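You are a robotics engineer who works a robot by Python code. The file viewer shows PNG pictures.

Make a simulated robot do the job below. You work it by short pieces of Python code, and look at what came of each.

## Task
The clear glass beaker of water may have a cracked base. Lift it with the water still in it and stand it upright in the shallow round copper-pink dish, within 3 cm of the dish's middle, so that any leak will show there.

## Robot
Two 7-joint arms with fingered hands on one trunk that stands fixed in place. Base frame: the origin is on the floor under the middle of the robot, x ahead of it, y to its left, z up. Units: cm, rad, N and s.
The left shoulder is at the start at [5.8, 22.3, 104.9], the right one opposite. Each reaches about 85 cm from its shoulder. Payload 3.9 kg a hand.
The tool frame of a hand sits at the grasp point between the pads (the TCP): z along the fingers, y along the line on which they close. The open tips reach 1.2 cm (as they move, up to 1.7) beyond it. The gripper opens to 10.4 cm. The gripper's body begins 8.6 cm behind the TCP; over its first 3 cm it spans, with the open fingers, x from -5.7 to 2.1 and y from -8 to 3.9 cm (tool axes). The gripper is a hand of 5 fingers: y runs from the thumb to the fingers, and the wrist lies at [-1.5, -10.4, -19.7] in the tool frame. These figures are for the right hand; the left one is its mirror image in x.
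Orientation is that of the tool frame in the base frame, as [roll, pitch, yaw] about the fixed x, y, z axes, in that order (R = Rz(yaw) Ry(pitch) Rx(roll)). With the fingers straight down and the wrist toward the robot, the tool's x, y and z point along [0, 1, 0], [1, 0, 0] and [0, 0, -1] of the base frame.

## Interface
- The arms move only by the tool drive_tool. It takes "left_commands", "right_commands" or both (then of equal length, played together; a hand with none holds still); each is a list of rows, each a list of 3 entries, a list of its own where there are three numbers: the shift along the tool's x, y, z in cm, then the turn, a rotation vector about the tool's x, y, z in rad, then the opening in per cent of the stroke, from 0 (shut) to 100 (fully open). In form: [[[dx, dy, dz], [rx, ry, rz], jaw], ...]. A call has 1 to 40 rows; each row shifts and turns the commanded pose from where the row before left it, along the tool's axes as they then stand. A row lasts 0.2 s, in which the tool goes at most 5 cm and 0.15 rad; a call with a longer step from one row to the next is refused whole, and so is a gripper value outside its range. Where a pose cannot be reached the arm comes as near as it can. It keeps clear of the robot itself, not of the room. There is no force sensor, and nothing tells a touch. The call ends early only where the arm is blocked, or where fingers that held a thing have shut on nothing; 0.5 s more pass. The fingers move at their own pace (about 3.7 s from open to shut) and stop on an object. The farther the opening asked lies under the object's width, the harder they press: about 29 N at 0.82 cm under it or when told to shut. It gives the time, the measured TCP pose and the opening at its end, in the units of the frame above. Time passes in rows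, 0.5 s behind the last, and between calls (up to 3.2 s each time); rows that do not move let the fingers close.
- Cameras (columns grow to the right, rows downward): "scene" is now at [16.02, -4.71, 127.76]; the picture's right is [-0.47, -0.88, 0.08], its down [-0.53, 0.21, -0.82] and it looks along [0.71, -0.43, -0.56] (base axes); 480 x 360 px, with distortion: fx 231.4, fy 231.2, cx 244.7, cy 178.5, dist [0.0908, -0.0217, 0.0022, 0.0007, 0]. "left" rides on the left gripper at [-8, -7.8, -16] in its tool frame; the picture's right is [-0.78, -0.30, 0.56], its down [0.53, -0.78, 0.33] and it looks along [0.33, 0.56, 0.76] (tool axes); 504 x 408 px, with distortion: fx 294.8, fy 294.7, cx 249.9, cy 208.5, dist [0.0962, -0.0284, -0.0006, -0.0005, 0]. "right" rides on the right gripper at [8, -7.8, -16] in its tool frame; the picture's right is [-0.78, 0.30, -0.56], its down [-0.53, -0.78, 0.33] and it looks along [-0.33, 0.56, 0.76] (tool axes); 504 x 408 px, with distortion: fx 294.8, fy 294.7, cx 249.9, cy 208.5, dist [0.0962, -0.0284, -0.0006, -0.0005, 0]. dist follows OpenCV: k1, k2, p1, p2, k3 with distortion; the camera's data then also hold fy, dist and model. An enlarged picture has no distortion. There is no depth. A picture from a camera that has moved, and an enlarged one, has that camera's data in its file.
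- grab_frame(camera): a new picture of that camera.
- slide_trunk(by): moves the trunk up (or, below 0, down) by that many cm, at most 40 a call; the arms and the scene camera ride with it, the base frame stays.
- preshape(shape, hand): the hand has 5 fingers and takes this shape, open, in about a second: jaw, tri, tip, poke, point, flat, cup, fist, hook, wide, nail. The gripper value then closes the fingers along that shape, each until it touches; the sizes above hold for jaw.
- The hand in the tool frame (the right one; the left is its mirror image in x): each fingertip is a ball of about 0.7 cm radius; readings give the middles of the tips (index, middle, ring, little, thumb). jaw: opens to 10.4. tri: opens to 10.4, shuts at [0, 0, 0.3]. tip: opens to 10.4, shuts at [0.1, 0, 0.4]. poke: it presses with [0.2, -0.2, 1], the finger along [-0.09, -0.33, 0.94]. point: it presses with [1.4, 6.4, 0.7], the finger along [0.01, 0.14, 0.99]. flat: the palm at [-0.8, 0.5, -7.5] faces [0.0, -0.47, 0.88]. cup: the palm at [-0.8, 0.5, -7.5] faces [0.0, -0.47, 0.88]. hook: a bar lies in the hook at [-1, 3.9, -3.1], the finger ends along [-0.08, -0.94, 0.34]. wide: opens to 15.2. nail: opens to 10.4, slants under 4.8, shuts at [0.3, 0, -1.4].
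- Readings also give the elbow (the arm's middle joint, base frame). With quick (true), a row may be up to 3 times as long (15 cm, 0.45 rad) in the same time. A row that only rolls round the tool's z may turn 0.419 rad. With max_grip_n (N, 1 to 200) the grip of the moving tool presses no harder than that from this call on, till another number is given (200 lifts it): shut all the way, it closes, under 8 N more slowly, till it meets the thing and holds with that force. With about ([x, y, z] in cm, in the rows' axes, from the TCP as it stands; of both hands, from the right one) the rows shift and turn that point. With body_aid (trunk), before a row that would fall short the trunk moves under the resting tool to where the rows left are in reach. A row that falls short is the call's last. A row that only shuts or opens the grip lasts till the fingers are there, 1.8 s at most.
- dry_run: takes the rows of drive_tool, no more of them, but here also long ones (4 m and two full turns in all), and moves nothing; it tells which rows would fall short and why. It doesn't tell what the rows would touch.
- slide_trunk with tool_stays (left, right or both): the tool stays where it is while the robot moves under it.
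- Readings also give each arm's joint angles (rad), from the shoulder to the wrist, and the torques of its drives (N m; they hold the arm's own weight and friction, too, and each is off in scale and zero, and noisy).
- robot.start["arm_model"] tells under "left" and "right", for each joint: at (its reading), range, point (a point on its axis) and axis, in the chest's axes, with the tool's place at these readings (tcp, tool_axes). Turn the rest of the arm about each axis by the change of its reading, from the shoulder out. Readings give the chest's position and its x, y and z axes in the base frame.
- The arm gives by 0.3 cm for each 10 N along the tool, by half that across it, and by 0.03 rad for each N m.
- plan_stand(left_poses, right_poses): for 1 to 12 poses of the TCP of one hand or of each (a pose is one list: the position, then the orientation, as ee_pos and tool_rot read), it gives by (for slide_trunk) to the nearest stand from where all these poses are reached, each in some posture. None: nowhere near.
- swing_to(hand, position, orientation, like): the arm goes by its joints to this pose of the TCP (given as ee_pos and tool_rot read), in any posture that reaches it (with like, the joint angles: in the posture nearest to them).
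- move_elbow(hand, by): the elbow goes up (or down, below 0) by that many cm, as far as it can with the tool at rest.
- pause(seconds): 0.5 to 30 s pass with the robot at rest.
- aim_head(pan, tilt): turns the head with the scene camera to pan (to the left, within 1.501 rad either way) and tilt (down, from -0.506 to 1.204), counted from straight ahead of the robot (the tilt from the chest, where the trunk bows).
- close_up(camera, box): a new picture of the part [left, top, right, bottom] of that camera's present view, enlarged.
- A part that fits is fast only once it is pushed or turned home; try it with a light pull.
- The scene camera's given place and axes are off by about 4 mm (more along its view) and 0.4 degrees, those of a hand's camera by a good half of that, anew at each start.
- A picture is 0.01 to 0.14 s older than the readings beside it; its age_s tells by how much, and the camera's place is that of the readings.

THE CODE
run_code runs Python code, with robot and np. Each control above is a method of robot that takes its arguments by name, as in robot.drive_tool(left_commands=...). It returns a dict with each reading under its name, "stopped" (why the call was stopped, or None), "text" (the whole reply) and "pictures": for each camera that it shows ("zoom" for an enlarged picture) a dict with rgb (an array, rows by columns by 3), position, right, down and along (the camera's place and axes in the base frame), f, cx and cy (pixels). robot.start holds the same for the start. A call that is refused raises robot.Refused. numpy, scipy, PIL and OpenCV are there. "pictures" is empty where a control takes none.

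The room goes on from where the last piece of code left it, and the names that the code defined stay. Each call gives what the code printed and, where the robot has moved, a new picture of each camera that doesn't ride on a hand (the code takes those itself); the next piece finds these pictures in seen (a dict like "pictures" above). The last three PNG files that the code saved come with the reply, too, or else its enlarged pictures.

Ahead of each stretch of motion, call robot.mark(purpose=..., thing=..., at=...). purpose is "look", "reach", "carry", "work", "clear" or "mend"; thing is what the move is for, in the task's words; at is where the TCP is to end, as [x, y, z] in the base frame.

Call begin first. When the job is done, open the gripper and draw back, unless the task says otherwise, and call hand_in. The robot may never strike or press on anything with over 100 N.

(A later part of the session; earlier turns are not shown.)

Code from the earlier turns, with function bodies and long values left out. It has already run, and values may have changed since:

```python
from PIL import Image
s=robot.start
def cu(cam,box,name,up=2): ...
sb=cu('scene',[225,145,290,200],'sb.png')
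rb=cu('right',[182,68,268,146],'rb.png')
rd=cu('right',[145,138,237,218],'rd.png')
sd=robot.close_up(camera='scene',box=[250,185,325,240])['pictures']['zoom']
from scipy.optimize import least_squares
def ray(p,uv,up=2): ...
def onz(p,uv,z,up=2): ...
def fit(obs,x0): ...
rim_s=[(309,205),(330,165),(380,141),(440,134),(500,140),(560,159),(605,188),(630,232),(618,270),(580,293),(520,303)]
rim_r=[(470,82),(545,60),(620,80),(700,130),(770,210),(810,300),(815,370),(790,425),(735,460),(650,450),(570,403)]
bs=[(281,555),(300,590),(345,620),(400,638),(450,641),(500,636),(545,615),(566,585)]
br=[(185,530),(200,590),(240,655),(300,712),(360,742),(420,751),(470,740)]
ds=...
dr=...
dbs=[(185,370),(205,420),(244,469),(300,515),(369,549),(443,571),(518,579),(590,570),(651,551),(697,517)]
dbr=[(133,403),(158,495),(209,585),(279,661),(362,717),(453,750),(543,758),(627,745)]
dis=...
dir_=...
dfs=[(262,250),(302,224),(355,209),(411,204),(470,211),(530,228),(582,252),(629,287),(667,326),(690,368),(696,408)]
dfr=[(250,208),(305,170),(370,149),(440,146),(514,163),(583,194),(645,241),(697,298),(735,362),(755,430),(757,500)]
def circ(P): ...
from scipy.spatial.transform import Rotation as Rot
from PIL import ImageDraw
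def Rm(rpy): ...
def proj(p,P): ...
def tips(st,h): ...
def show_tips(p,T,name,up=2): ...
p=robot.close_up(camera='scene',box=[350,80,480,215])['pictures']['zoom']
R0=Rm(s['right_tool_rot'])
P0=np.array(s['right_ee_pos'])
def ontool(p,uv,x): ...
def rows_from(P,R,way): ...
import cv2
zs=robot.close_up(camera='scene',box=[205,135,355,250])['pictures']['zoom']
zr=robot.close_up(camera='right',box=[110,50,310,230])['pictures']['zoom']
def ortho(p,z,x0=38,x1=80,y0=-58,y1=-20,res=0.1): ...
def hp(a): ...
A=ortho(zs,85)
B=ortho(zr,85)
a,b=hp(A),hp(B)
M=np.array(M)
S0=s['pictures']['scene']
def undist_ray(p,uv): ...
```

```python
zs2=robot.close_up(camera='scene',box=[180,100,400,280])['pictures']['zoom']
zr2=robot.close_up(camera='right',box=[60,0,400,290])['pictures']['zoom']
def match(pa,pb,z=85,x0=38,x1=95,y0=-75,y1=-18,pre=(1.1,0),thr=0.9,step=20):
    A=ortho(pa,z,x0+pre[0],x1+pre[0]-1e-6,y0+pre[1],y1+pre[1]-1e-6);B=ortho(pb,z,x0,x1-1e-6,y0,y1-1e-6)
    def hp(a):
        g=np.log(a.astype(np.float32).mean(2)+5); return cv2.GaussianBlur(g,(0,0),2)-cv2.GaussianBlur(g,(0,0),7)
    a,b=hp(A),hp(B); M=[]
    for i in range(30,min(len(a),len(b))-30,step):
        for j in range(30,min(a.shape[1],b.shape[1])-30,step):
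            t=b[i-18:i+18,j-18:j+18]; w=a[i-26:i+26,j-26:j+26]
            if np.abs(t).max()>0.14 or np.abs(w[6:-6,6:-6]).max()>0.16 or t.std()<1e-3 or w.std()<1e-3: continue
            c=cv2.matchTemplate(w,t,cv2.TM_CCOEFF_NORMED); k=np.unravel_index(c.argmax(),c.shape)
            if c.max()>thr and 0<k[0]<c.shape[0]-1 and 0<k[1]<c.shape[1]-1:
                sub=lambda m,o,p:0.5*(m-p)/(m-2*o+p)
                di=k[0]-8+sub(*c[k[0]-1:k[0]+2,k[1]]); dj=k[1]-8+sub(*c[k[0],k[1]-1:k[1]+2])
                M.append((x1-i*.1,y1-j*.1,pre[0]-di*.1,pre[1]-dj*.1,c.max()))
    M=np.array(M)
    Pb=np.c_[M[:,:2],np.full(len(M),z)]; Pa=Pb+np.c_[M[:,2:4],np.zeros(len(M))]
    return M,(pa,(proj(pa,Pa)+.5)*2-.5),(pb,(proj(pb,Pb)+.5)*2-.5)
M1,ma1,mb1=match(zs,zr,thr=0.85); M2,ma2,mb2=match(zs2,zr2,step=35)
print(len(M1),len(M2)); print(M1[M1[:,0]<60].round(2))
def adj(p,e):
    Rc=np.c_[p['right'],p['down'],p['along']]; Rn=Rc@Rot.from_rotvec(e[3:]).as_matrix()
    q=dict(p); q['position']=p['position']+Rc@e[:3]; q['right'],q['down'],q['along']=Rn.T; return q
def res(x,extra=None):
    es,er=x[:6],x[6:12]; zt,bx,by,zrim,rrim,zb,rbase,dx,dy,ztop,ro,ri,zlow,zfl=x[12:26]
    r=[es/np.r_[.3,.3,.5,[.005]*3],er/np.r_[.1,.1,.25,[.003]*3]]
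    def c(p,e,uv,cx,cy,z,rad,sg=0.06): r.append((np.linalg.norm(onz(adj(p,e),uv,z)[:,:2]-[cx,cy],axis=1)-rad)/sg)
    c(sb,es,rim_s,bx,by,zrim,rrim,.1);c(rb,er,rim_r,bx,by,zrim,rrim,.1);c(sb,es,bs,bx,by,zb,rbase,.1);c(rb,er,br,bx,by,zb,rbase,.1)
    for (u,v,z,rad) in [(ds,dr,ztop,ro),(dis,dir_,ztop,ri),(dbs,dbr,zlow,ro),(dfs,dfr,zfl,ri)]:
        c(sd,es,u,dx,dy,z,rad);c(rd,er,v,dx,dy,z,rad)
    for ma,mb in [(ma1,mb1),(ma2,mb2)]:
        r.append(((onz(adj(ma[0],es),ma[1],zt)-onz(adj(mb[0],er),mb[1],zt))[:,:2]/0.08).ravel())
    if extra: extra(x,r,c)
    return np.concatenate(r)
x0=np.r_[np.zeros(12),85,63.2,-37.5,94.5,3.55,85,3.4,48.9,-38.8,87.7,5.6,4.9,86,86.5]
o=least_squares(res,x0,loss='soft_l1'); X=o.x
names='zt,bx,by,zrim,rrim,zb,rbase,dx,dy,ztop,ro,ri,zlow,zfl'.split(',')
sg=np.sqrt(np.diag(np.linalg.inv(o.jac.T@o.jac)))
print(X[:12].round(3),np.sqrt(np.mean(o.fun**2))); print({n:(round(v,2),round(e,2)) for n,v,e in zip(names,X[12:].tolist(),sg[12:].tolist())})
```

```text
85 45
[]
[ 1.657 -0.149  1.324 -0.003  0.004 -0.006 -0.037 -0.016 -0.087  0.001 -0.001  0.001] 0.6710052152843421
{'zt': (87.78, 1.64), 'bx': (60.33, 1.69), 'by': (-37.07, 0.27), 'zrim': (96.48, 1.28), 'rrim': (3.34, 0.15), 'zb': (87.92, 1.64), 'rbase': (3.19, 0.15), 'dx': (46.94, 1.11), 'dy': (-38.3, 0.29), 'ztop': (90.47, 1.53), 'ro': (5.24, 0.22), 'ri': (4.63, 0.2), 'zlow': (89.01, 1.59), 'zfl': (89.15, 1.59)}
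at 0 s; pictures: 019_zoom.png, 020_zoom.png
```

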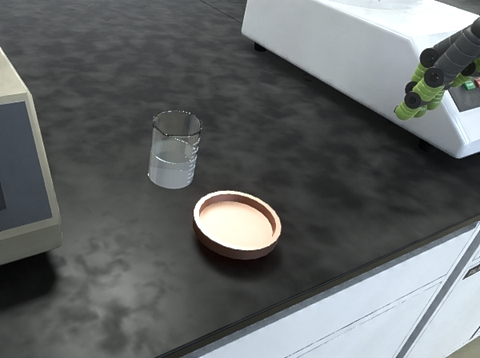

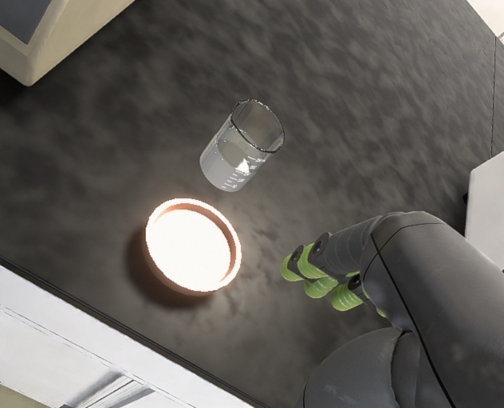

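```python
def res(x,extra=None):
    es,er=x[:6],x[6:12]; zt,bx,by,zrim,rrim,zb,rbase,dx,dy,ztop,ro,ri,zlow,zfl=x[12:26]
    k=(127-85)/(127-zt)
    r=[es/np.r_[.3,.3,.5,[.005]*3],er/np.r_[.1,.1,.25,[.003]*3]]
    def c(p,e,uv,cx,cy,z,rad,sg=0.06): r.append(k*(np.linalg.norm(onz(adj(p,e),uv,z)[:,:2]-[cx,cy],axis=1)-rad)/sg)
    c(sb,es,rim_s,bx,by,zrim,rrim,.1);c(rb,er,rim_r,bx,by,zrim,rrim,.1);c(sb,es,bs,bx,by,zb,rbase,.1);c(rb,er,br,bx,by,zb,rbase,.1)
    for (u,v,z,rad) in [(ds,dr,ztop,ro),(dis,dir_,ztop,ri),(dbs,dbr,zlow,ro),(dfs,dfr,zfl,ri)]:
        c(sd,es,u,dx,dy,z,rad);c(rd,er,v,dx,dy,z,rad)
    for ma,mb in [(ma1,mb1),(ma2,mb2)]:
        r.append(k*((onz(adj(ma[0],es),ma[1],zt)-onz(adj(mb[0],er),mb[1],zt))[:,:2]/0.1).ravel())
    if extra: extra(x,r,c)
    return np.concatenate(r)
def solve(extra=None,x0=x0):
    o=least_squares(res,x0,args=(extra,)); X=o.x
    sg=np.sqrt(np.diag(np.linalg.inv(o.jac.T@o.jac)))
    print(X[:12].round(3),np.sqrt(np.mean(o.fun**2))); print({n:(round(v,2),round(e,2)) for n,v,e in zip(names,X[12:].tolist(),sg[12:].tolist())}); return X
X=solve()
def Rside(psi,tilt):
    psi,tilt=np.radians([psi,tilt]); z=np.array([np.cos(psi)*np.cos(tilt),np.sin(psi)*np.cos(tilt),-np.sin(tilt)]); y=np.array([np.sin(psi),-np.cos(psi),0]); return np.c_[np.cross(y,z),y,z]
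def ease(t): return t*t*(3-2*t)
def bez(C,t):
    C=[np.array(c,float) for c in C]
    while len(C)>1: C=[a+(b-a)*t for a,b in zip(C,C[1:])]
    return C[0]
def slerp(Ra,Rb,t): return Ra@Rot.from_rotvec(t*Rot.from_matrix(Ra.T@Rb).as_rotvec()).as_matrix()
Rg=Rside(45,30); G=np.array([X[13]-0.2,X[14]-0.2,X[12]+6.4]); Pre=G-9*Rg[:,2]
print(G,Pre,np.linalg.norm(Rot.from_matrix(R0.T@Rg).as_rotvec()))
N=15
way=[(bez([P0,[42,-44,108],Pre-6*Rg[:,2],Pre],ease(i/N)),slerp(R0,Rg,ease(i/N)),100) for i in range(1,N+1)]
rows1=rows_from(P0,R0,way)
print(max(np.linalg.norm(r[0]) for r in rows1),max(np.linalg.norm(r[1]) for r in rows1))
D=G+[X[19]-X[13],X[20]-X[14],1.5]
rest=[(G,Rg,100),(G+[0,0,6],Rg,60),(D+[0,0,4.5],Rg,60),(D,Rg,60),(D-12*Rg[:,2]+[0,0,3],Rg,100)]
print(robot.dry_run(right_commands=rows_from(P0,R0,way+rest))['text'])
```

```text
[ 0.082  0.399  0.274 -0.004  0.004 -0.006  0.01  -0.021  0.006  0.001 -0.002  0.002] 0.5568424422249272
{'zt': (84.75, 0.57), 'bx': (63.36, 0.58), 'by': (-37.44, 0.21), 'zrim': (94.11, 0.46), 'rrim': (3.6, 0.05), 'zb': (84.89, 0.57), 'rbase': (3.43, 0.08), 'dx': (48.95, 0.4), 'dy': (-38.75, 0.2), 'ztop': (87.65, 0.53), 'ro': (5.64, 0.07), 'ri': (4.98, 0.06), 'zlow': (86.07, 0.55), 'zfl': (86.23, 0.55)}
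[ 63.16257235 -37.63897593  91.14692003] [ 57.65122043 -43.15032785  95.64692003] 1.2871778762578736
3.694664807529906 0.1285256134005981
every row is in reach
right fingertips at the last pose, as now bent (base frame): [[45.8, -49.9, 102.2], [45.3, -50.5, 100.7], [44.5, -51.4, 99.4], [42.6, -52.9, 99.1], [37.2, -41.9, 101.7]]
at 0 s; pictures: scene
```

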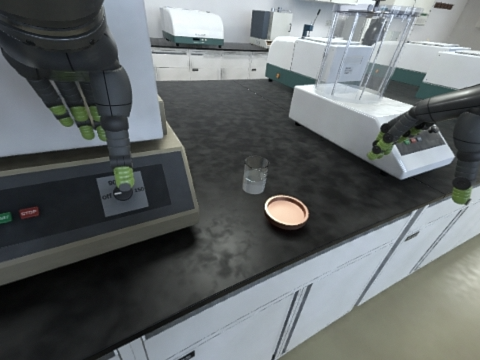

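```python
robot.mark(purpose='reach',thing='clear glass beaker of water',at=G.round(1).tolist())
r=robot.preshape(shape='tri',hand='right'); print(r['right_fingertips'],r['right_ee_pos'])
r1=robot.drive_tool(right_commands=rows1); print(r1['text'])
Pc,Rc=Pre.copy(),Rg.copy()
h1=robot.grab_frame(camera='right')['pictures']['right']
def ring(c,z,rad,n=48):
    a=np.linspace(0,2*np.pi,n,endpoint=False); return np.c_[c[0]+rad*np.cos(a),c[1]+rad*np.sin(a),np.full(n,z)]
def overlay(p,rings,name,up=2):
    im=Image.fromarray(p['rgb']); im=im.resize((im.width*up,im.height*up),Image.LANCZOS); d=ImageDraw.Draw(im)
    for Rr in rings:
        for uv in (proj(p,Rr)+.5)*up-.5: d.ellipse([uv[0]-1.5,uv[1]-1.5,uv[0]+1.5,uv[1]+1.5],fill='red')
    im.save(name)
RB=[ring(X[13:15],X[15],X[16]),ring(X[13:15],X[17],X[18])]
overlay(h1,RB+[ring(X[19:21],X[21],X[22])],'h1.png')
uv=proj(h1,np.vstack(RB)); box=[int(v) for v in np.r_[uv.min(0)-12,uv.max(0)+12]]
h1z=robot.close_up(camera='right',box=box)['pictures']['zoom']; overlay(h1z,RB,'h1z.png')
```

```text
[[0.82, 5.77, 0.32], [-0.88, 5.93, 0.36], [-2.47, -0.76, -5.02], [-3.65, -1.03, -5.51], [0.0, -5.91, 0.16]] [29.35, -40.95, 110.85]
clock: 5.2
left_ee_pos: [43.51, -4.43, 113.4]
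left_tool_rot: [-3.141, -0.001, 1.572]
left_opening: 10.34
left_shape: jaw
left_fingertips: [[-0.57, 5.78, 0.34], [0.99, 5.92, 0.38], [2.82, 6.05, 0.07], [4.25, 5.64, -1.88], [-0.01, -5.92, 0.1]]
left_joint angles: [2.168, 0.11, -1.105, 1.616, 1.353, -2.012, 1.405]
left_joint torques: [12.6, 2.65, 5.72, -3.32, -0.71, 0.09, -0.02]
left_elbow: [35.24, 24.02, 119.42]
right_ee_pos: [57.53, -43.09, 95.77]
right_tool_rot: [3.141, -1.044, 0.785]
right_opening: 10.2
right_shape: tri
right_fingertips: [[0.82, 5.77, 0.32], [-0.88, 5.93, 0.36], [-2.6, -0.66, -5.52], [-3.57, -0.76, -6.19], [0.01, -5.94, 0.24]]
right_joint angles: [0.663, 1.564, -0.496, 1.864, 1.086, -0.466, 1.758]
right_joint torques: [6.79, 11.99, 7.79, -0.2, -0.3, 0.93, -0.04]
right_elbow: [7.84, -54.85, 104.82]
right joints allow a turn about the tool's z of: [2.443, -6.283]
trunk travel left (down, up): [-17.4, 21.8]
chest position: [2.07, -0.31, 105.58]
chest axes: [[0.9855, 0.0004, -0.1696], [0.0, 1.0, 0.0023], [0.1696, -0.0023, 0.9855]]
head pan, tilt: [-0.499, 0.45]
at 5 s; pictures: scene, h1.png, h1z.png
```

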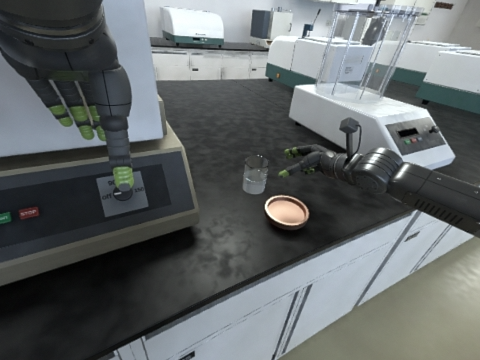

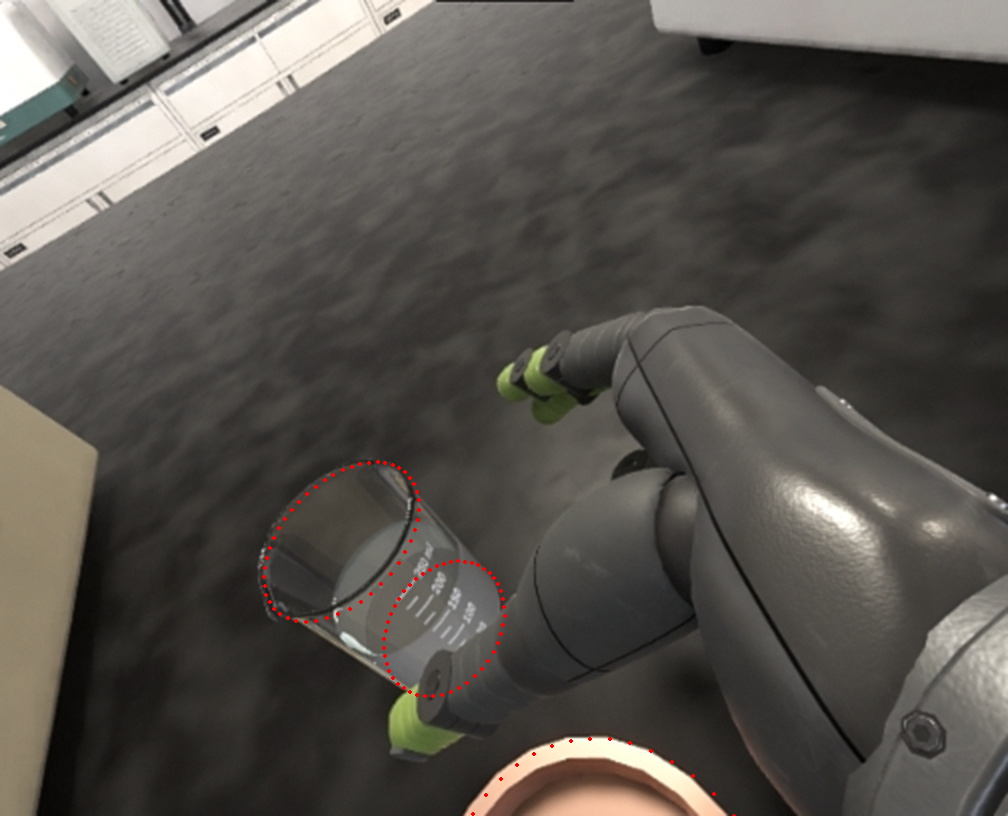

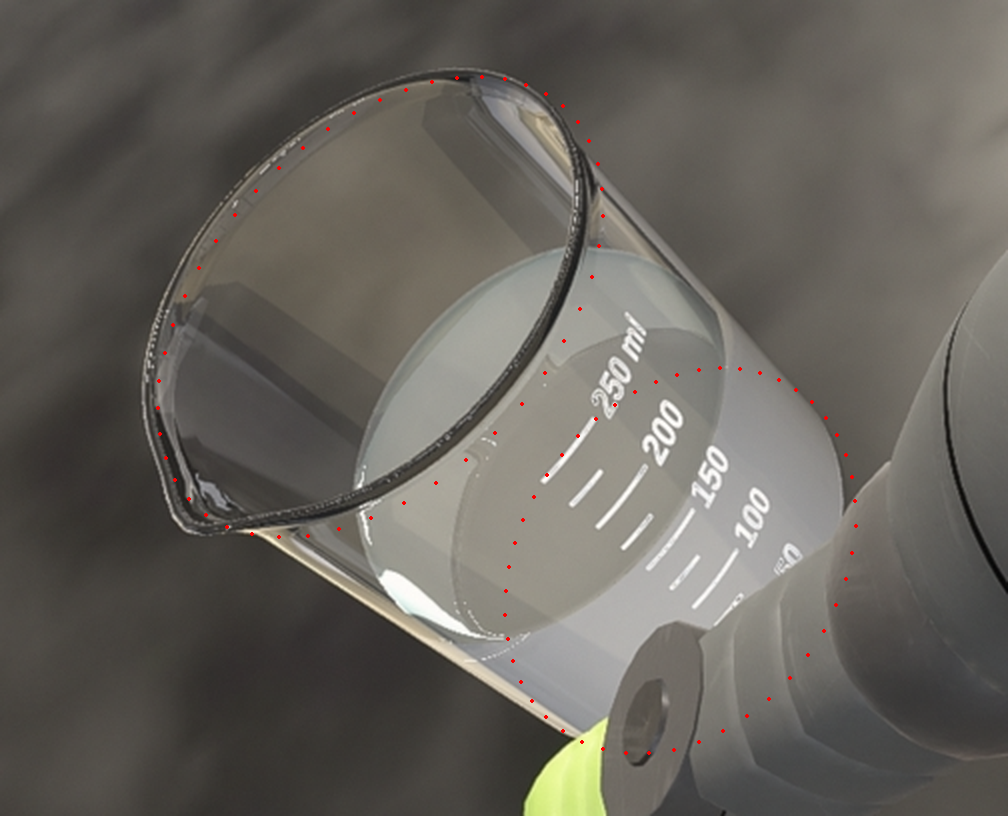

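```python
rim_h=[(143,380),(157,310),(195,237),(250,172),(320,116),(390,80),(460,68),(520,80),(562,120),(586,190),(578,270),(545,340),(495,408),(430,467),(360,505)]
def ex1(x,r,c):
    c(h1z,x[6:12],rim_h,x[13],x[14],x[15],x[16],.07)
X=solve(ex1)
p=robot.close_up(camera='scene',box=[268,128,352,192])['pictures']['zoom']; pa=adj(p,X[:6]); show_tips(pa,tips(r1,'right'),'a.png')
h1d=robot.close_up(camera='right',box=[220,330,380,408])['pictures']['zoom']
overlay(adj(h1d,X[6:12]),[ring(X[19:21],X[21],X[22]),ring(X[19:21],X[21],X[23]),ring(X[19:21],X[25],X[23])],'h1d.png')
```

```text
[ 0.279  0.235  0.241 -0.002  0.004 -0.006  0.138 -0.04  -0.134  0.002  0.001  0.002] 0.5636360594845272
{'zt': (85.13, 0.24), 'bx': (63.3, 0.27), 'by': (-37.54, 0.09), 'zrim': (94.48, 0.19), 'rrim': (3.6, 0.03), 'zb': (85.29, 0.23), 'rbase': (3.42, 0.07), 'dx': (48.93, 0.23), 'dy': (-38.85, 0.09), 'ztop': (88.02, 0.23), 'ro': (5.62, 0.03), 'ri': (4.96, 0.03), 'zlow': (86.44, 0.24), 'zfl': (86.61, 0.24)}
at 5 s; pictures: a.png, h1d.png
```

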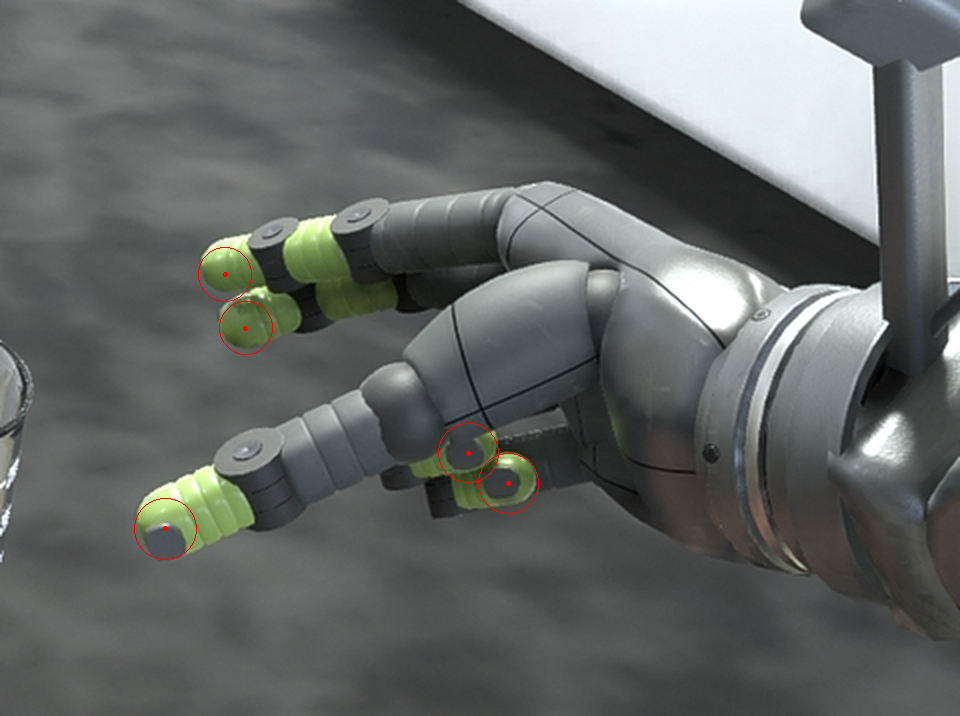

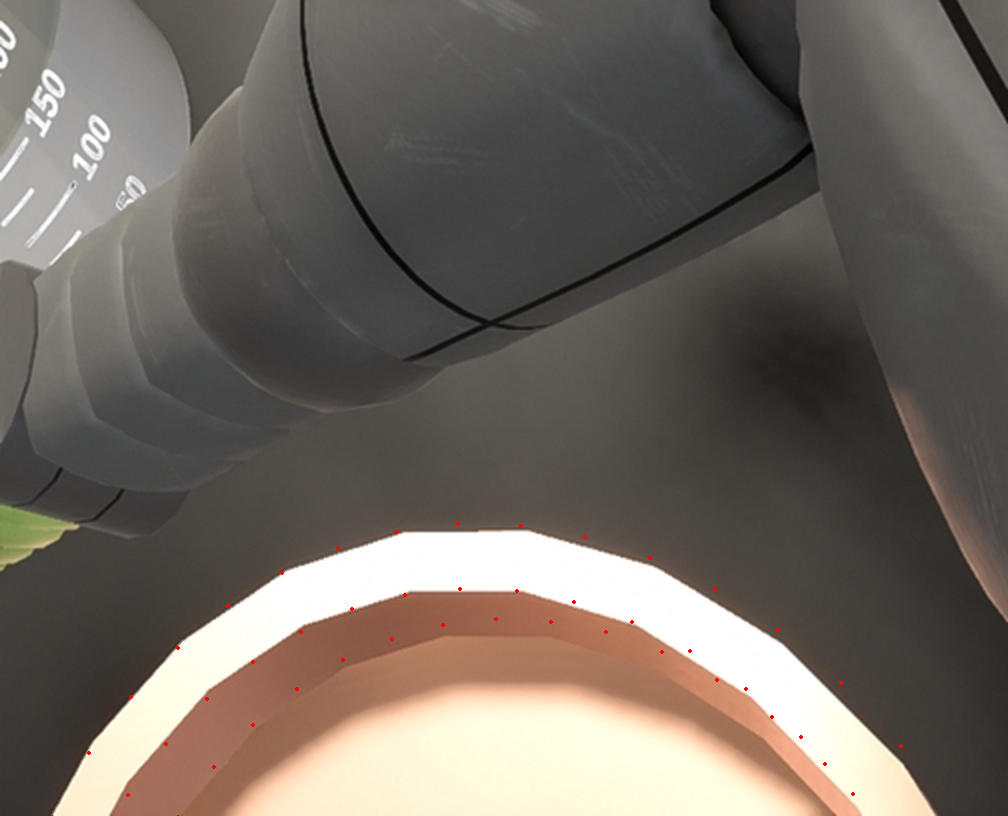

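```python
dh=[(89,750),(180,641),(284,570),(402,532),(527,530),(655,566),(784,641),(903,764)]
dih=[(125,793),(208,690),(304,625),(411,592),(523,592),(639,626),(753,697)]
dfh=[(168,812),(250,722),(342,664),(444,636),(550,637),(658,671),(763,737)]
def res2(x):
    es,er=x[:6],x[6:12]; zt,bx,by,zrim,rrim,zb,rbase,dx,dy,ztop,ro,ri,zlow,zfl,rlow,rfl=x[12:28]
    k=(127-85)/(127-zt)
    r=[es/np.r_[.3,.3,.5,[.005]*3],er/np.r_[.1,.1,.25,[.003]*3],x[28:34]/np.r_[[.05]*3,[.002]*3]]
    def c(p,e,uv,cx,cy,z,rad,sg=0.03): r.append(k*(np.linalg.norm(onz(adj(p,e),uv,z)[:,:2]-[cx,cy],axis=1)-rad)/sg)
    e1=er+x[28:34]
    c(sb,es,rim_s,bx,by,zrim,rrim,.1);c(rb,er,rim_r,bx,by,zrim,rrim,.1);c(sb,es,bs,bx,by,zb,rbase,.1);c(rb,er,br,bx,by,zb,rbase,.1);c(h1z,e1,rim_h,bx,by,zrim,rrim,.07)
    for (u,v,z,rad) in [(ds,dr,ztop,ro),(dis,dir_,ztop,ri),(dbs,dbr,zlow,rlow),(dfs,dfr,zfl,rfl)]:
        c(sd,es,u,dx,dy,z,rad);c(rd,er,v,dx,dy,z,rad)
    for u,z,rad in [(dh,ztop,ro),(dih,ztop,ri),(dfh,zfl,rfl)]: c(h1d,e1,u,dx,dy,z,rad,.02)
    for ma,mb in [(ma1,mb1),(ma2,mb2)]:
        r.append(k*((onz(adj(ma[0],es),ma[1],zt)-onz(adj(mb[0],er),mb[1],zt))[:,:2]/0.1).ravel())
    return np.concatenate(r)
o=least_squares(res2,np.r_[X,5.6,4.9,np.zeros(6)]); X2=o.x; sg=np.sqrt(np.diag(np.linalg.inv(o.jac.T@o.jac)))
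print(X2[:12].round(3),X2[28:].round(3),np.sqrt(np.mean(o.fun**2))); print({n:(round(v,2),round(e,2)) for n,v,e in zip(names+['rlow','rfl'],X2[12:].tolist(),sg[12:].tolist())})
R1=Rm(r1['right_tool_rot']); P1=np.array(r1['right_ee_pos'])
def ontool2(p,uv,x,R,P):
    d=R.T@ray(p,np.array(uv)); o=R.T@(p['position']-P); t=(x-o[0])/d[0]; return (o+t*d)
for n,pp,uv,x in [('ring dip low',pa,(381,483),-3.4),('little dip',pa,(429,512),-4.5),('ring pip',h1,(612,470),-2.0),('ring pip2',h1,(630,452),-2.0)]:
    q=ontool2(pp,uv,x,R1,P1); h=q[0]*.5+q[2]*.866-0.4; print(n,q.round(2),'radial',np.hypot(h,q[1]).round(2))
```

```text
[ 0.163  0.349  0.305 -0.001  0.003 -0.007  0.062 -0.08  -0.074  0.003  0.001  0.001] [ 0.02   0.004 -0.001 -0.001  0.002 -0.003] 0.6836902431351236
{'zt': (84.95, 0.19), 'bx': (63.5, 0.21), 'by': (-37.49, 0.09), 'zrim': (94.28, 0.17), 'rrim': (3.62, 0.02), 'zb': (85.08, 0.2), 'rbase': (3.44, 0.06), 'dx': (49.04, 0.18), 'dy': (-38.8, 0.08), 'ztop': (87.84, 0.18), 'ro': (5.64, 0.01), 'ri': (5.0, 0.01), 'zlow': (86.23, 0.18), 'zfl': (86.61, 0.18), 'rlow': (5.6, 0.02), 'rfl': (4.83, 0.02)}
ring dip low [-3.4   0.41 -3.04] radial 4.75
little dip [-4.5   0.44 -3.9 ] radial 6.04
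ring pip [-2.    2.78 -2.67] radial 4.64
ring pip2 [-2.    3.27 -3.37] radial 5.42
at 5 s; pictures: none, as the robot has not moved
```

```python
Bc=np.array([63.45,-37.5]); Dc=np.array([49.0,-38.8])
G=np.array([63.2,-37.75,91.3])
robot.mark(purpose='reach',thing='clear glass beaker of water',at=G.tolist())
Pc=P1.copy(); N=7
way=[(Pc+(G-Pc)*ease(i/N),Rg,100) for i in range(1,N+1)]+[(G,Rg,0)]
r2=robot.drive_tool(right_commands=rows_from(Pc,Rg,way),max_grip_n=12); Pc=G.copy()
def brief(r): print({k:v for k,v in r.items() if k.startswith('right') or k in('stopped','clock')})
brief(r2)
RB=[ring(X2[13:15],X2[15],X2[16]),ring(X2[13:15],X2[17],X2[18])]
def look(cam,rings,name,m=15):
    f=robot.grab_frame(camera=cam)['pictures'][cam]; uv=proj(f,np.vstack(rings)); H,W=f['rgb'].shape[:2]
    box=[int(v) for v in np.r_[np.maximum(uv.min(0)-m,0),np.minimum(uv.max(0)+m,[W,H])]]
    z=adj(robot.close_up(camera=cam,box=box)['pictures']['zoom'],X2[:6] if cam=='scene' else X2[6:12]); overlay(z,rings,name); return z
g_s=look('scene',RB,'gs.png'); g_r=look('right',RB,'gr.png',30)
```

```text
{'stopped': None, 'clock': 9.2, 'right_ee_pos': [63.14, -37.69, 91.32], 'right_tool_rot': [3.141, -1.043, 0.79], 'right_opening': 6.46, 'right_shape': 'tri', 'right_fingertips': [[0.92, 3.77, 0.4], [-0.9, 3.7, 0.37], [-2.49, -0.76, -6.08], [-3.62, -0.63, -6.72], [0.05, -4.34, 0.28]], 'right_joint angles': [0.777, 1.189, -0.513, 1.785, 0.806, -0.677, 1.752], 'right_joint torques': [10.01, 9.72, 7.38, 1.7, -0.37, 0.84, -0.04], 'right_elbow': [14.92, -52.08, 95.04], "right joints allow a turn about the tool's z of": [2.443, -3.142]}
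at 9 s; pictures: scene, gs.png, gr.png
```

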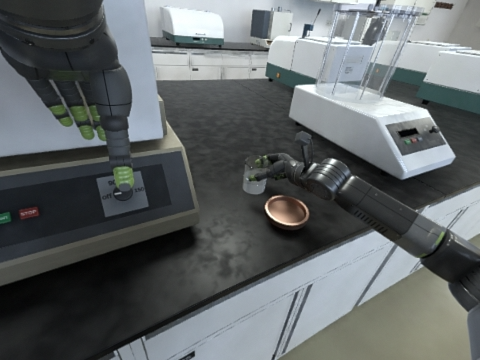

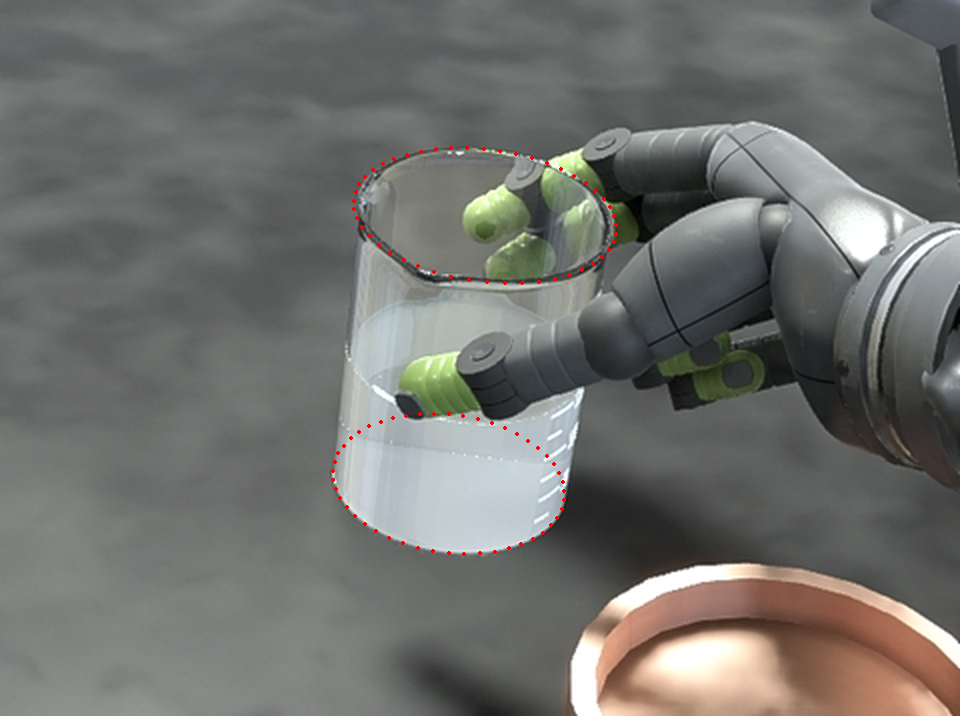

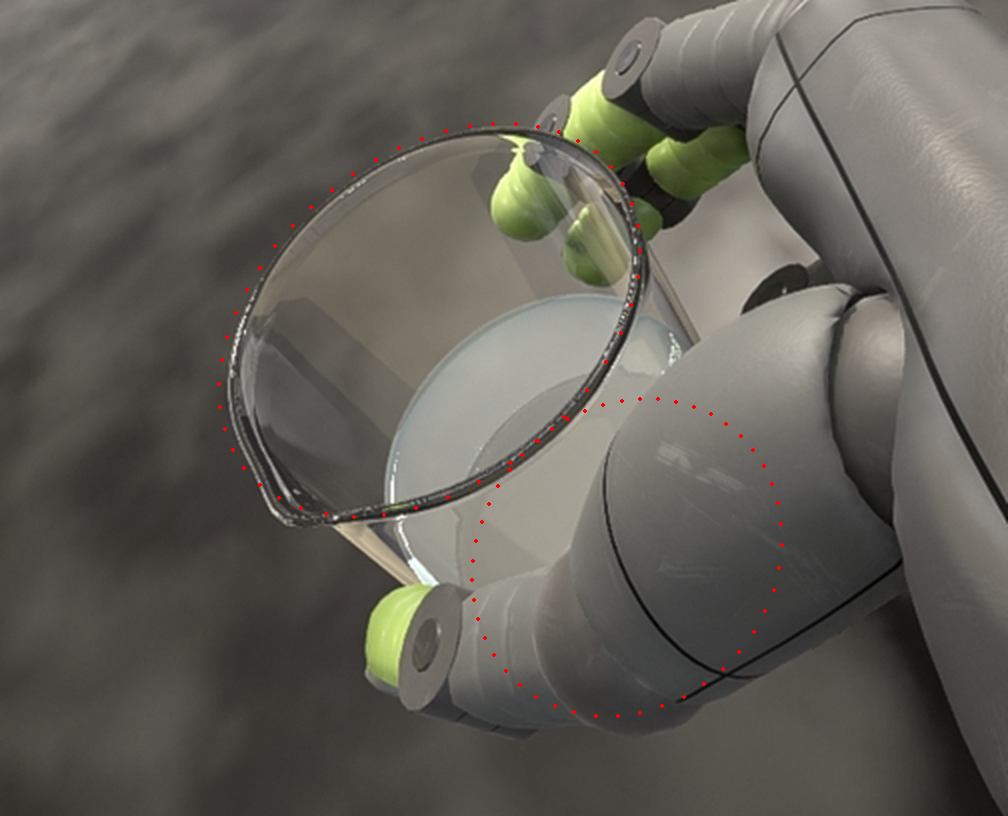

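```python
D=G+np.r_[Dc-Bc,1.55]; H=D+[0,0,1.2]; N=16
way=[(bez([G,G+[0,0,7.5],H+[0,0,5.5],H],ease(i/N)),Rg,0) for i in range(1,N+1)]
clr=[(round(float(np.linalg.norm(w[0][:2]-D[:2])),1),round(float(w[0][2]-G[2]-2.9),1)) for w in way]; print(clr)
assert all(c>1.5 for d,c in clr if 1<d<10.5)
robot.mark(purpose='carry',thing='clear glass beaker of water',at=D.round(2).tolist())
r3=robot.drive_tool(right_commands=rows_from(Pc,Rg,way)); Pc=H.copy(); brief(r3)
dlt=np.array(r3['right_ee_pos'])-np.array(r2['right_ee_pos']); print(dlt)
RD=[ring(X2[19:21],X2[21],X2[22])]
c_s=look('scene',[q+dlt for q in RB]+RD,'cs.png',8); c_r=look('right',[q+dlt for q in RB]+RD,'cr.png',20)
```

```text
[(14.5, -2.6), (14.4, -2.0), (14.2, -1.0), (13.6, 0.1), (12.5, 1.2), (11.1, 2.2), (9.3, 2.9), (7.3, 3.4), (5.2, 3.4), (3.4, 3.2), (2.0, 2.7), (1.0, 2.0), (0.3, 1.2), (0.1, 0.5), (0.0, 0.0), (0.0, -0.1)]
{'stopped': None, 'clock': 12.8, 'right_ee_pos': [48.71, -39.04, 94.12], 'right_tool_rot': [3.141, -1.047, 0.786], 'right_opening': 6.54, 'right_shape': 'tri', 'right_fingertips': [[0.82, 3.7, 0.5], [-0.87, 3.8, 0.35], [-2.48, -0.39, -6.6], [-3.7, -0.49, -7.11], [0.05, -4.34, 0.28]], 'right_joint angles': [0.923, 1.862, -0.977, 2.229, 0.457, -0.358, 2.52], 'right_joint torques': [4.76, 8.95, 7.61, -0.73, -0.55, 0.45, 0.11], 'right_elbow': [1.34, -54.26, 111.49], "right joints allow a turn about the tool's z of": [2.618, -0.349]}
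[-14.43  -1.35   2.8 ]
at 13 s; pictures: scene, cs.png, cr.png
```

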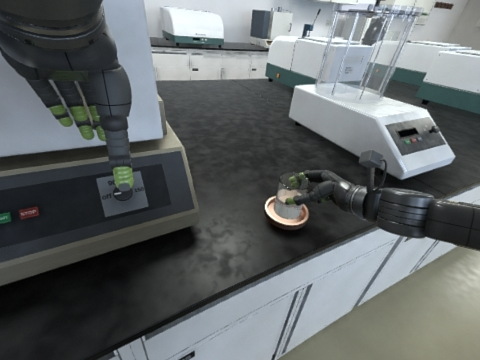

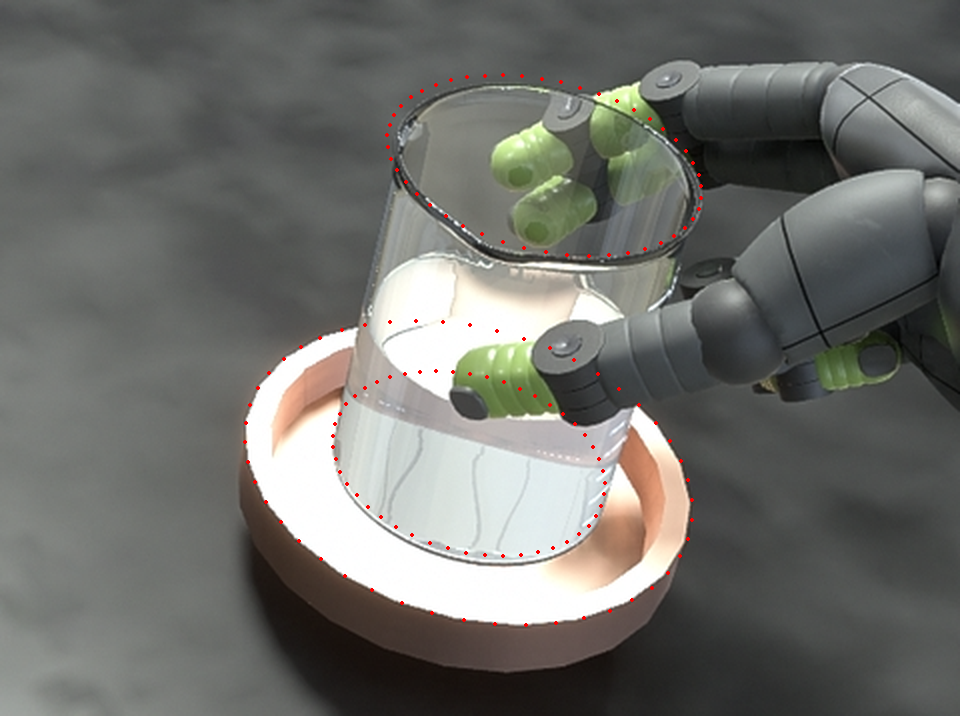

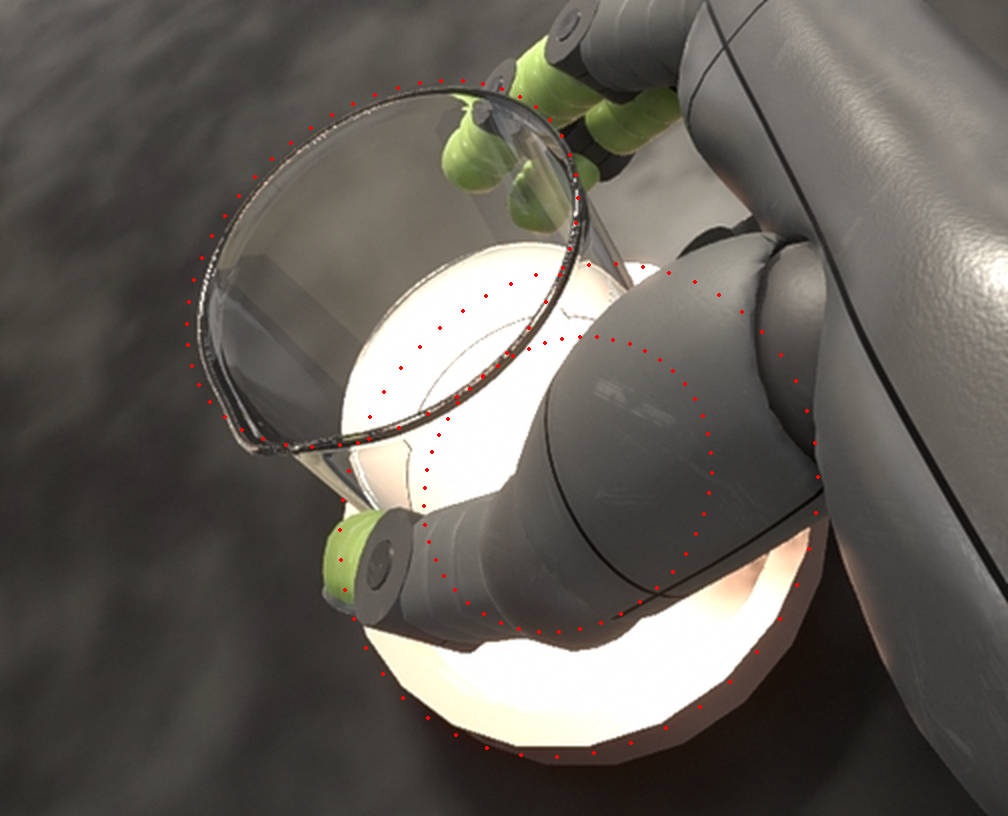

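```python
robot.mark(purpose='carry',thing='clear glass beaker of water',at=D.round(2).tolist())
N=4; way=[(H+(D-H)*ease(i/N),Rg,0) for i in range(1,N+1)]
r4=robot.drive_tool(right_commands=rows_from(Pc,Rg,way)); Pc=D.copy(); brief(r4)
dlt=np.array(r4['right_ee_pos'])-np.array(r2['right_ee_pos']); print(dlt)
d_s=look('scene',[q+dlt for q in RB]+RD,'ds.png',8); d_r=look('right',[q+dlt for q in RB]+RD,'dr.png',20)
E=D-10*Rg[:,2]+[0,0,2.5]
print(E,robot.dry_run(right_commands=rows_from(Pc,Rg,[(bez([D,D-6*Rg[:,2],E],ease(i/8)),Rg,100) for i in range(1,9)]))['text'])
```

```text
{'stopped': None, 'clock': 13.9, 'right_ee_pos': [48.66, -38.83, 93.08], 'right_tool_rot': [3.136, -1.047, 0.793], 'right_opening': 6.71, 'right_shape': 'tri', 'right_fingertips': [[0.91, 3.72, 0.36], [-0.87, 3.8, 0.35], [-2.48, -0.39, -6.6], [-3.7, -0.49, -7.11], [0.1, -4.34, 0.26]], 'right_joint angles': [0.958, 1.84, -1.04, 2.22, 0.387, -0.356, 2.555], 'right_joint torques': [3.18, 8.42, 5.57, -0.64, -0.38, 0.17, -0.01], 'right_elbow': [1.66, -54.4, 110.48], "right joints allow a turn about the tool's z of": [1.92, -0.349]}
[-14.48  -1.14   1.76]
[ 42.62627564 -45.17372436 100.35      ] every row is in reach
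right fingertips at the last pose, as now bent (base frame): [[45.8, -47.2, 101.0], [45.2, -47.9, 99.4], [37.4, -49.8, 101.5], [36.6, -50.5, 100.7], [39.8, -41.9, 100.3]]
at 14 s; pictures: scene, ds.png, dr.png
```

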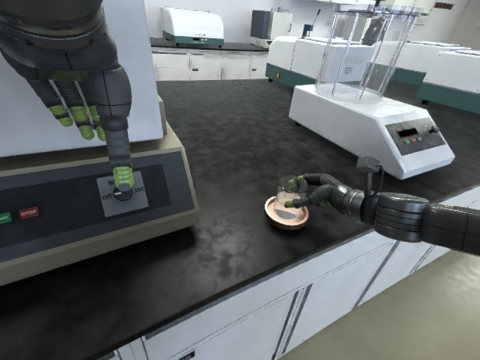

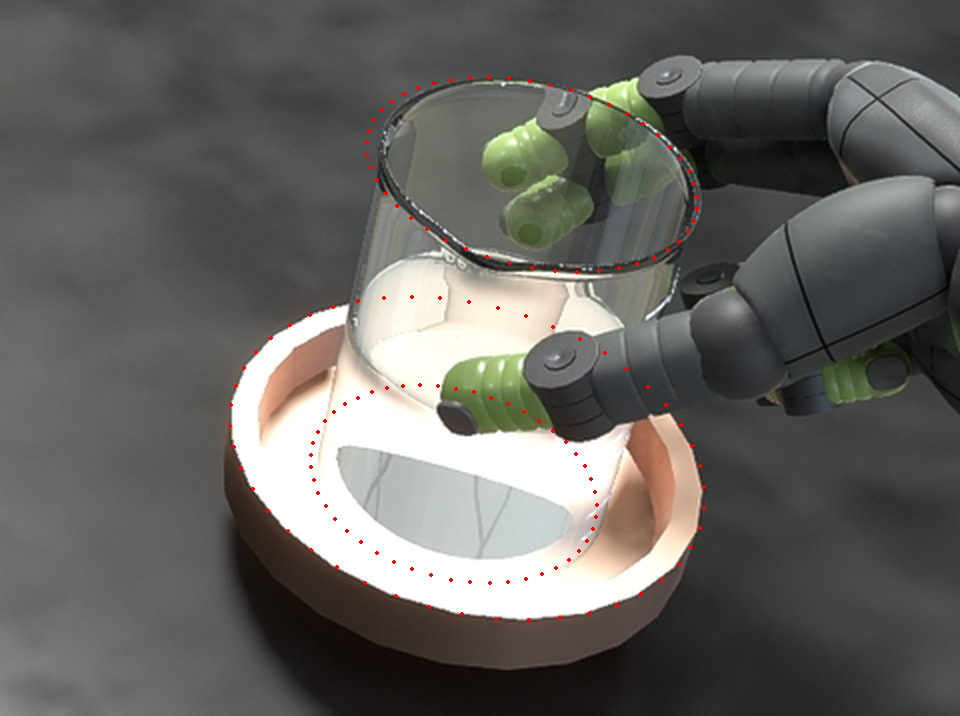

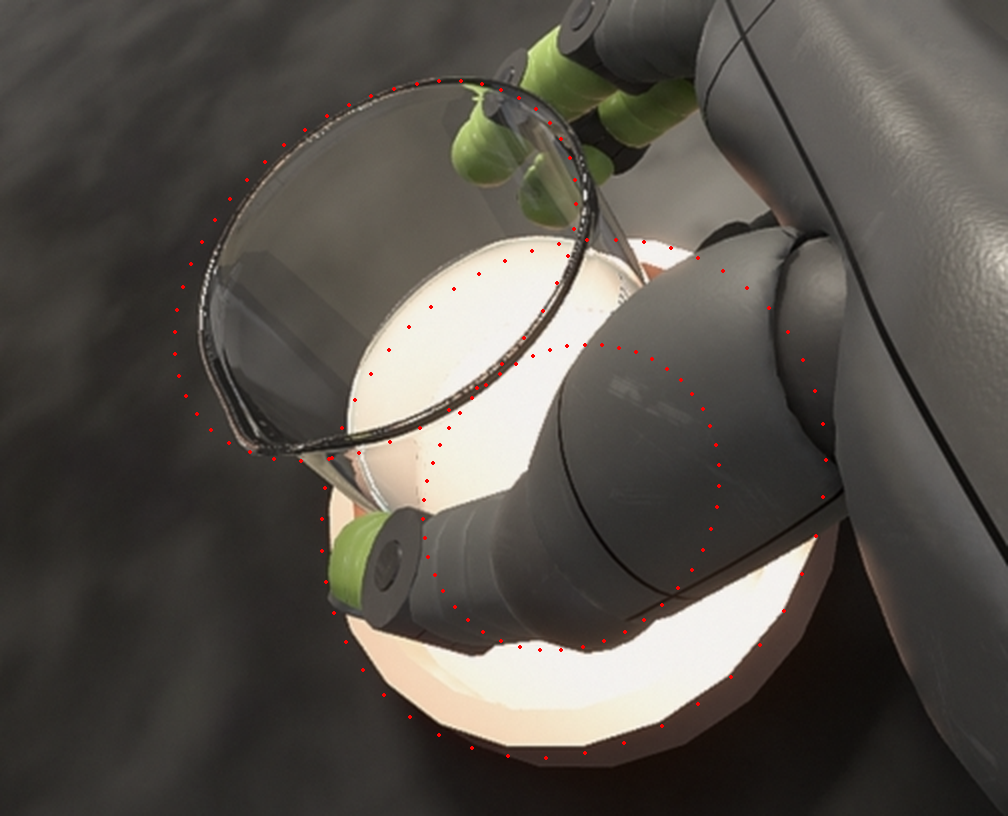

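```python
E=D-12*Rg[:,2]+[0,0,6]; N=9
way=[(D,Rg,100)]+[(bez([D,D-9*Rg[:,2],E],ease(i/N)),Rg,100) for i in range(1,N+1)]
rows=rows_from(Pc,Rg,way); t=robot.dry_run(right_commands=rows)['text']; print(t)
if t.startswith('every row'):
    robot.mark(purpose='clear',thing='clear glass beaker of water',at=E.round(2).tolist())
    r5=robot.drive_tool(right_commands=rows); Pc=E.copy(); brief(r5)
    RF=[ring(X2[19:21],X2[15]+1.65,X2[16]),ring(X2[19:21],X2[17]+1.65,X2[18])]
    e_s=look('scene',RF+RD,'es.png',8); e_r=look('right',RF+RD,'er.png',20)
```

```text
every row is in reach
right fingertips at the last pose, as now bent (base frame): [[44.5, -48.4, 105.5], [44.0, -49.1, 104.0], [36.2, -51.0, 106.1], [35.4, -51.7, 105.3], [38.5, -43.1, 104.9]]
{'stopped': None, 'clock': 18.8, 'right_ee_pos': [41.45, -46.53, 104.85], 'right_tool_rot': [-3.139, -1.047, 0.786], 'right_opening': 9.76, 'right_shape': 'tri', 'right_fingertips': [[0.9, 5.83, 0.25], [-0.79, 5.98, 0.43], [-2.45, -0.72, -5.6], [-3.6, -0.84, -6.25], [-0.09, -5.95, 0.12]], 'right_joint angles': [0.735, 2.419, -0.902, 2.124, 0.627, 0.22, 2.641], 'right_joint torques': [1.18, 9.44, 5.37, -3.42, 0.13, 0.08, -0.07], 'right_elbow': [-5.81, -45.23, 125.43], "right joints allow a turn about the tool's z of": [0.175, -6.283]}
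at 20 s; pictures: scene, es.png, er.png
```

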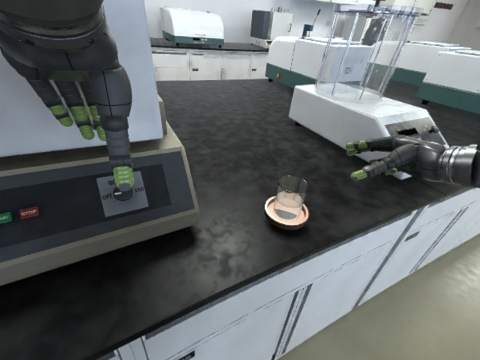

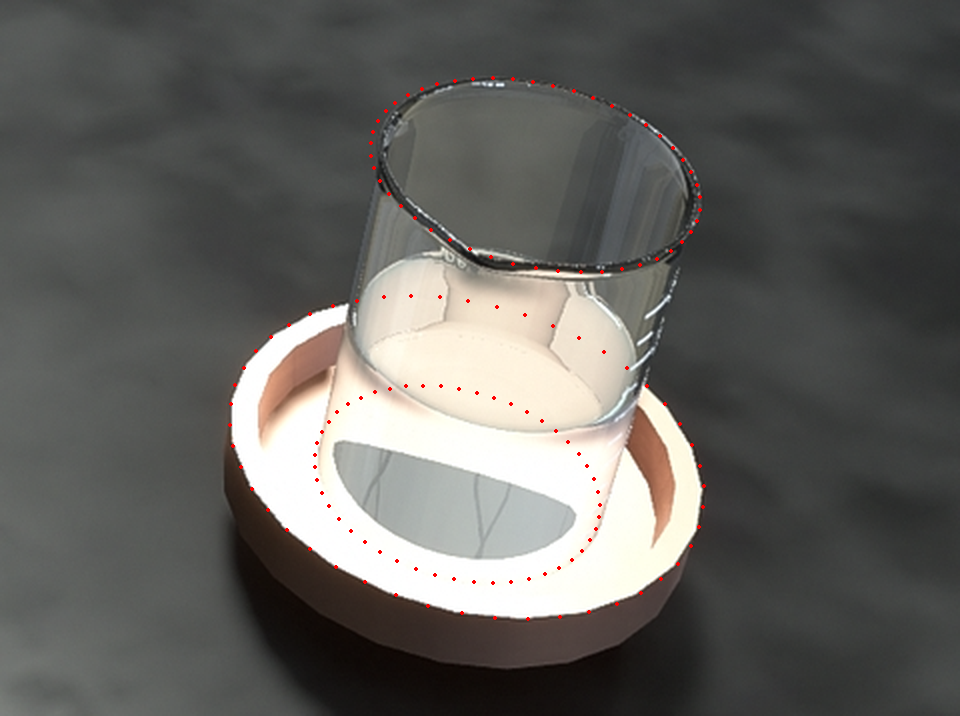

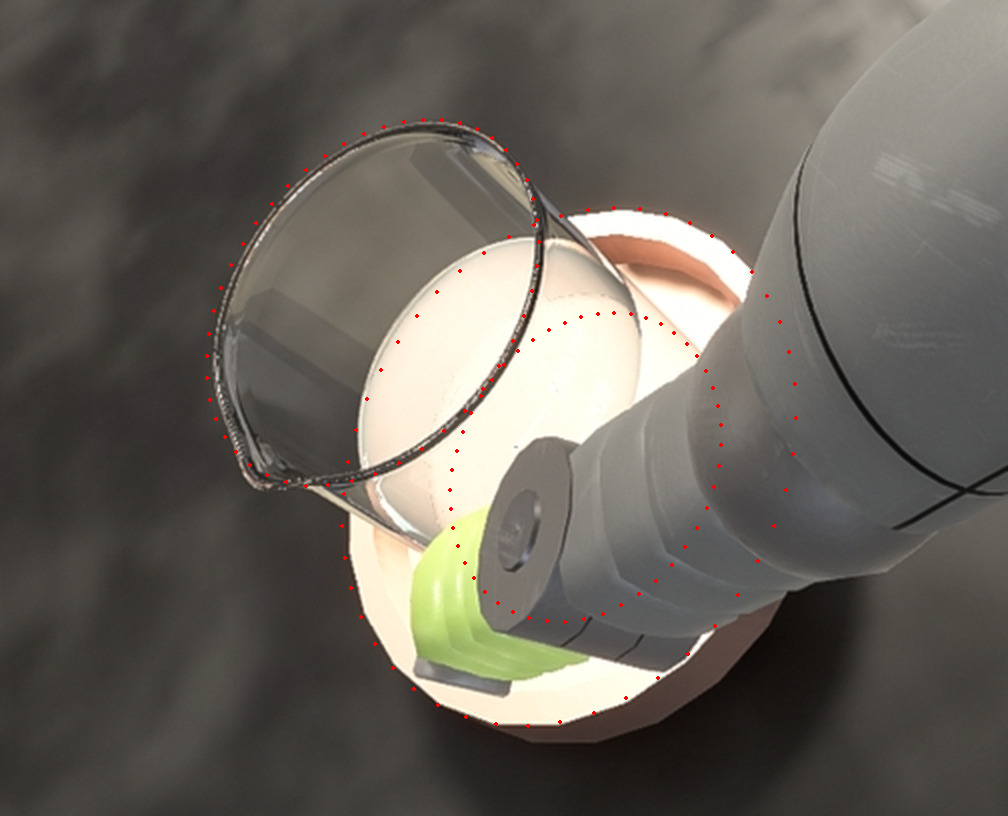

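```python
f=fit([(e_s,[(378,160),(400,105),(450,81),(520,78),(600,99),(665,141),(700,205),(680,250),(610,274)]),(e_r,[(213,370),(235,265),(300,178),(380,129),(440,122),(500,145),(544,235),(522,345),(450,435)])],[49,-38.8,96,3.6])[0]
print('rim',f,'offset',np.linalg.norm(f[:2]-X2[19:21]))
def level(p,uv,c,z0):
    return least_squares(lambda z:np.linalg.norm(onz(p,uv,z[0])[:,:2]-c,axis=1)-3.35,[z0+4.5]).x[0]-z0
print('water before',level(adj(sb,X2[:6]),[(340,441),(400,468),(470,478),(530,470)],X2[13:15],X2[12]),'after',level(e_s,[(375,375),(440,411),(500,429),(545,433),(600,427)],f[:2],X2[25]))
```

```text
rim [ 48.97 -38.87  95.93   3.62] offset 0.10596715731824363
water before 4.659354633448146 after 4.62669808655653
at 20 s; pictures: none, as the robot has not moved
```

Request:
hand_in()

```text
Handed in.
```

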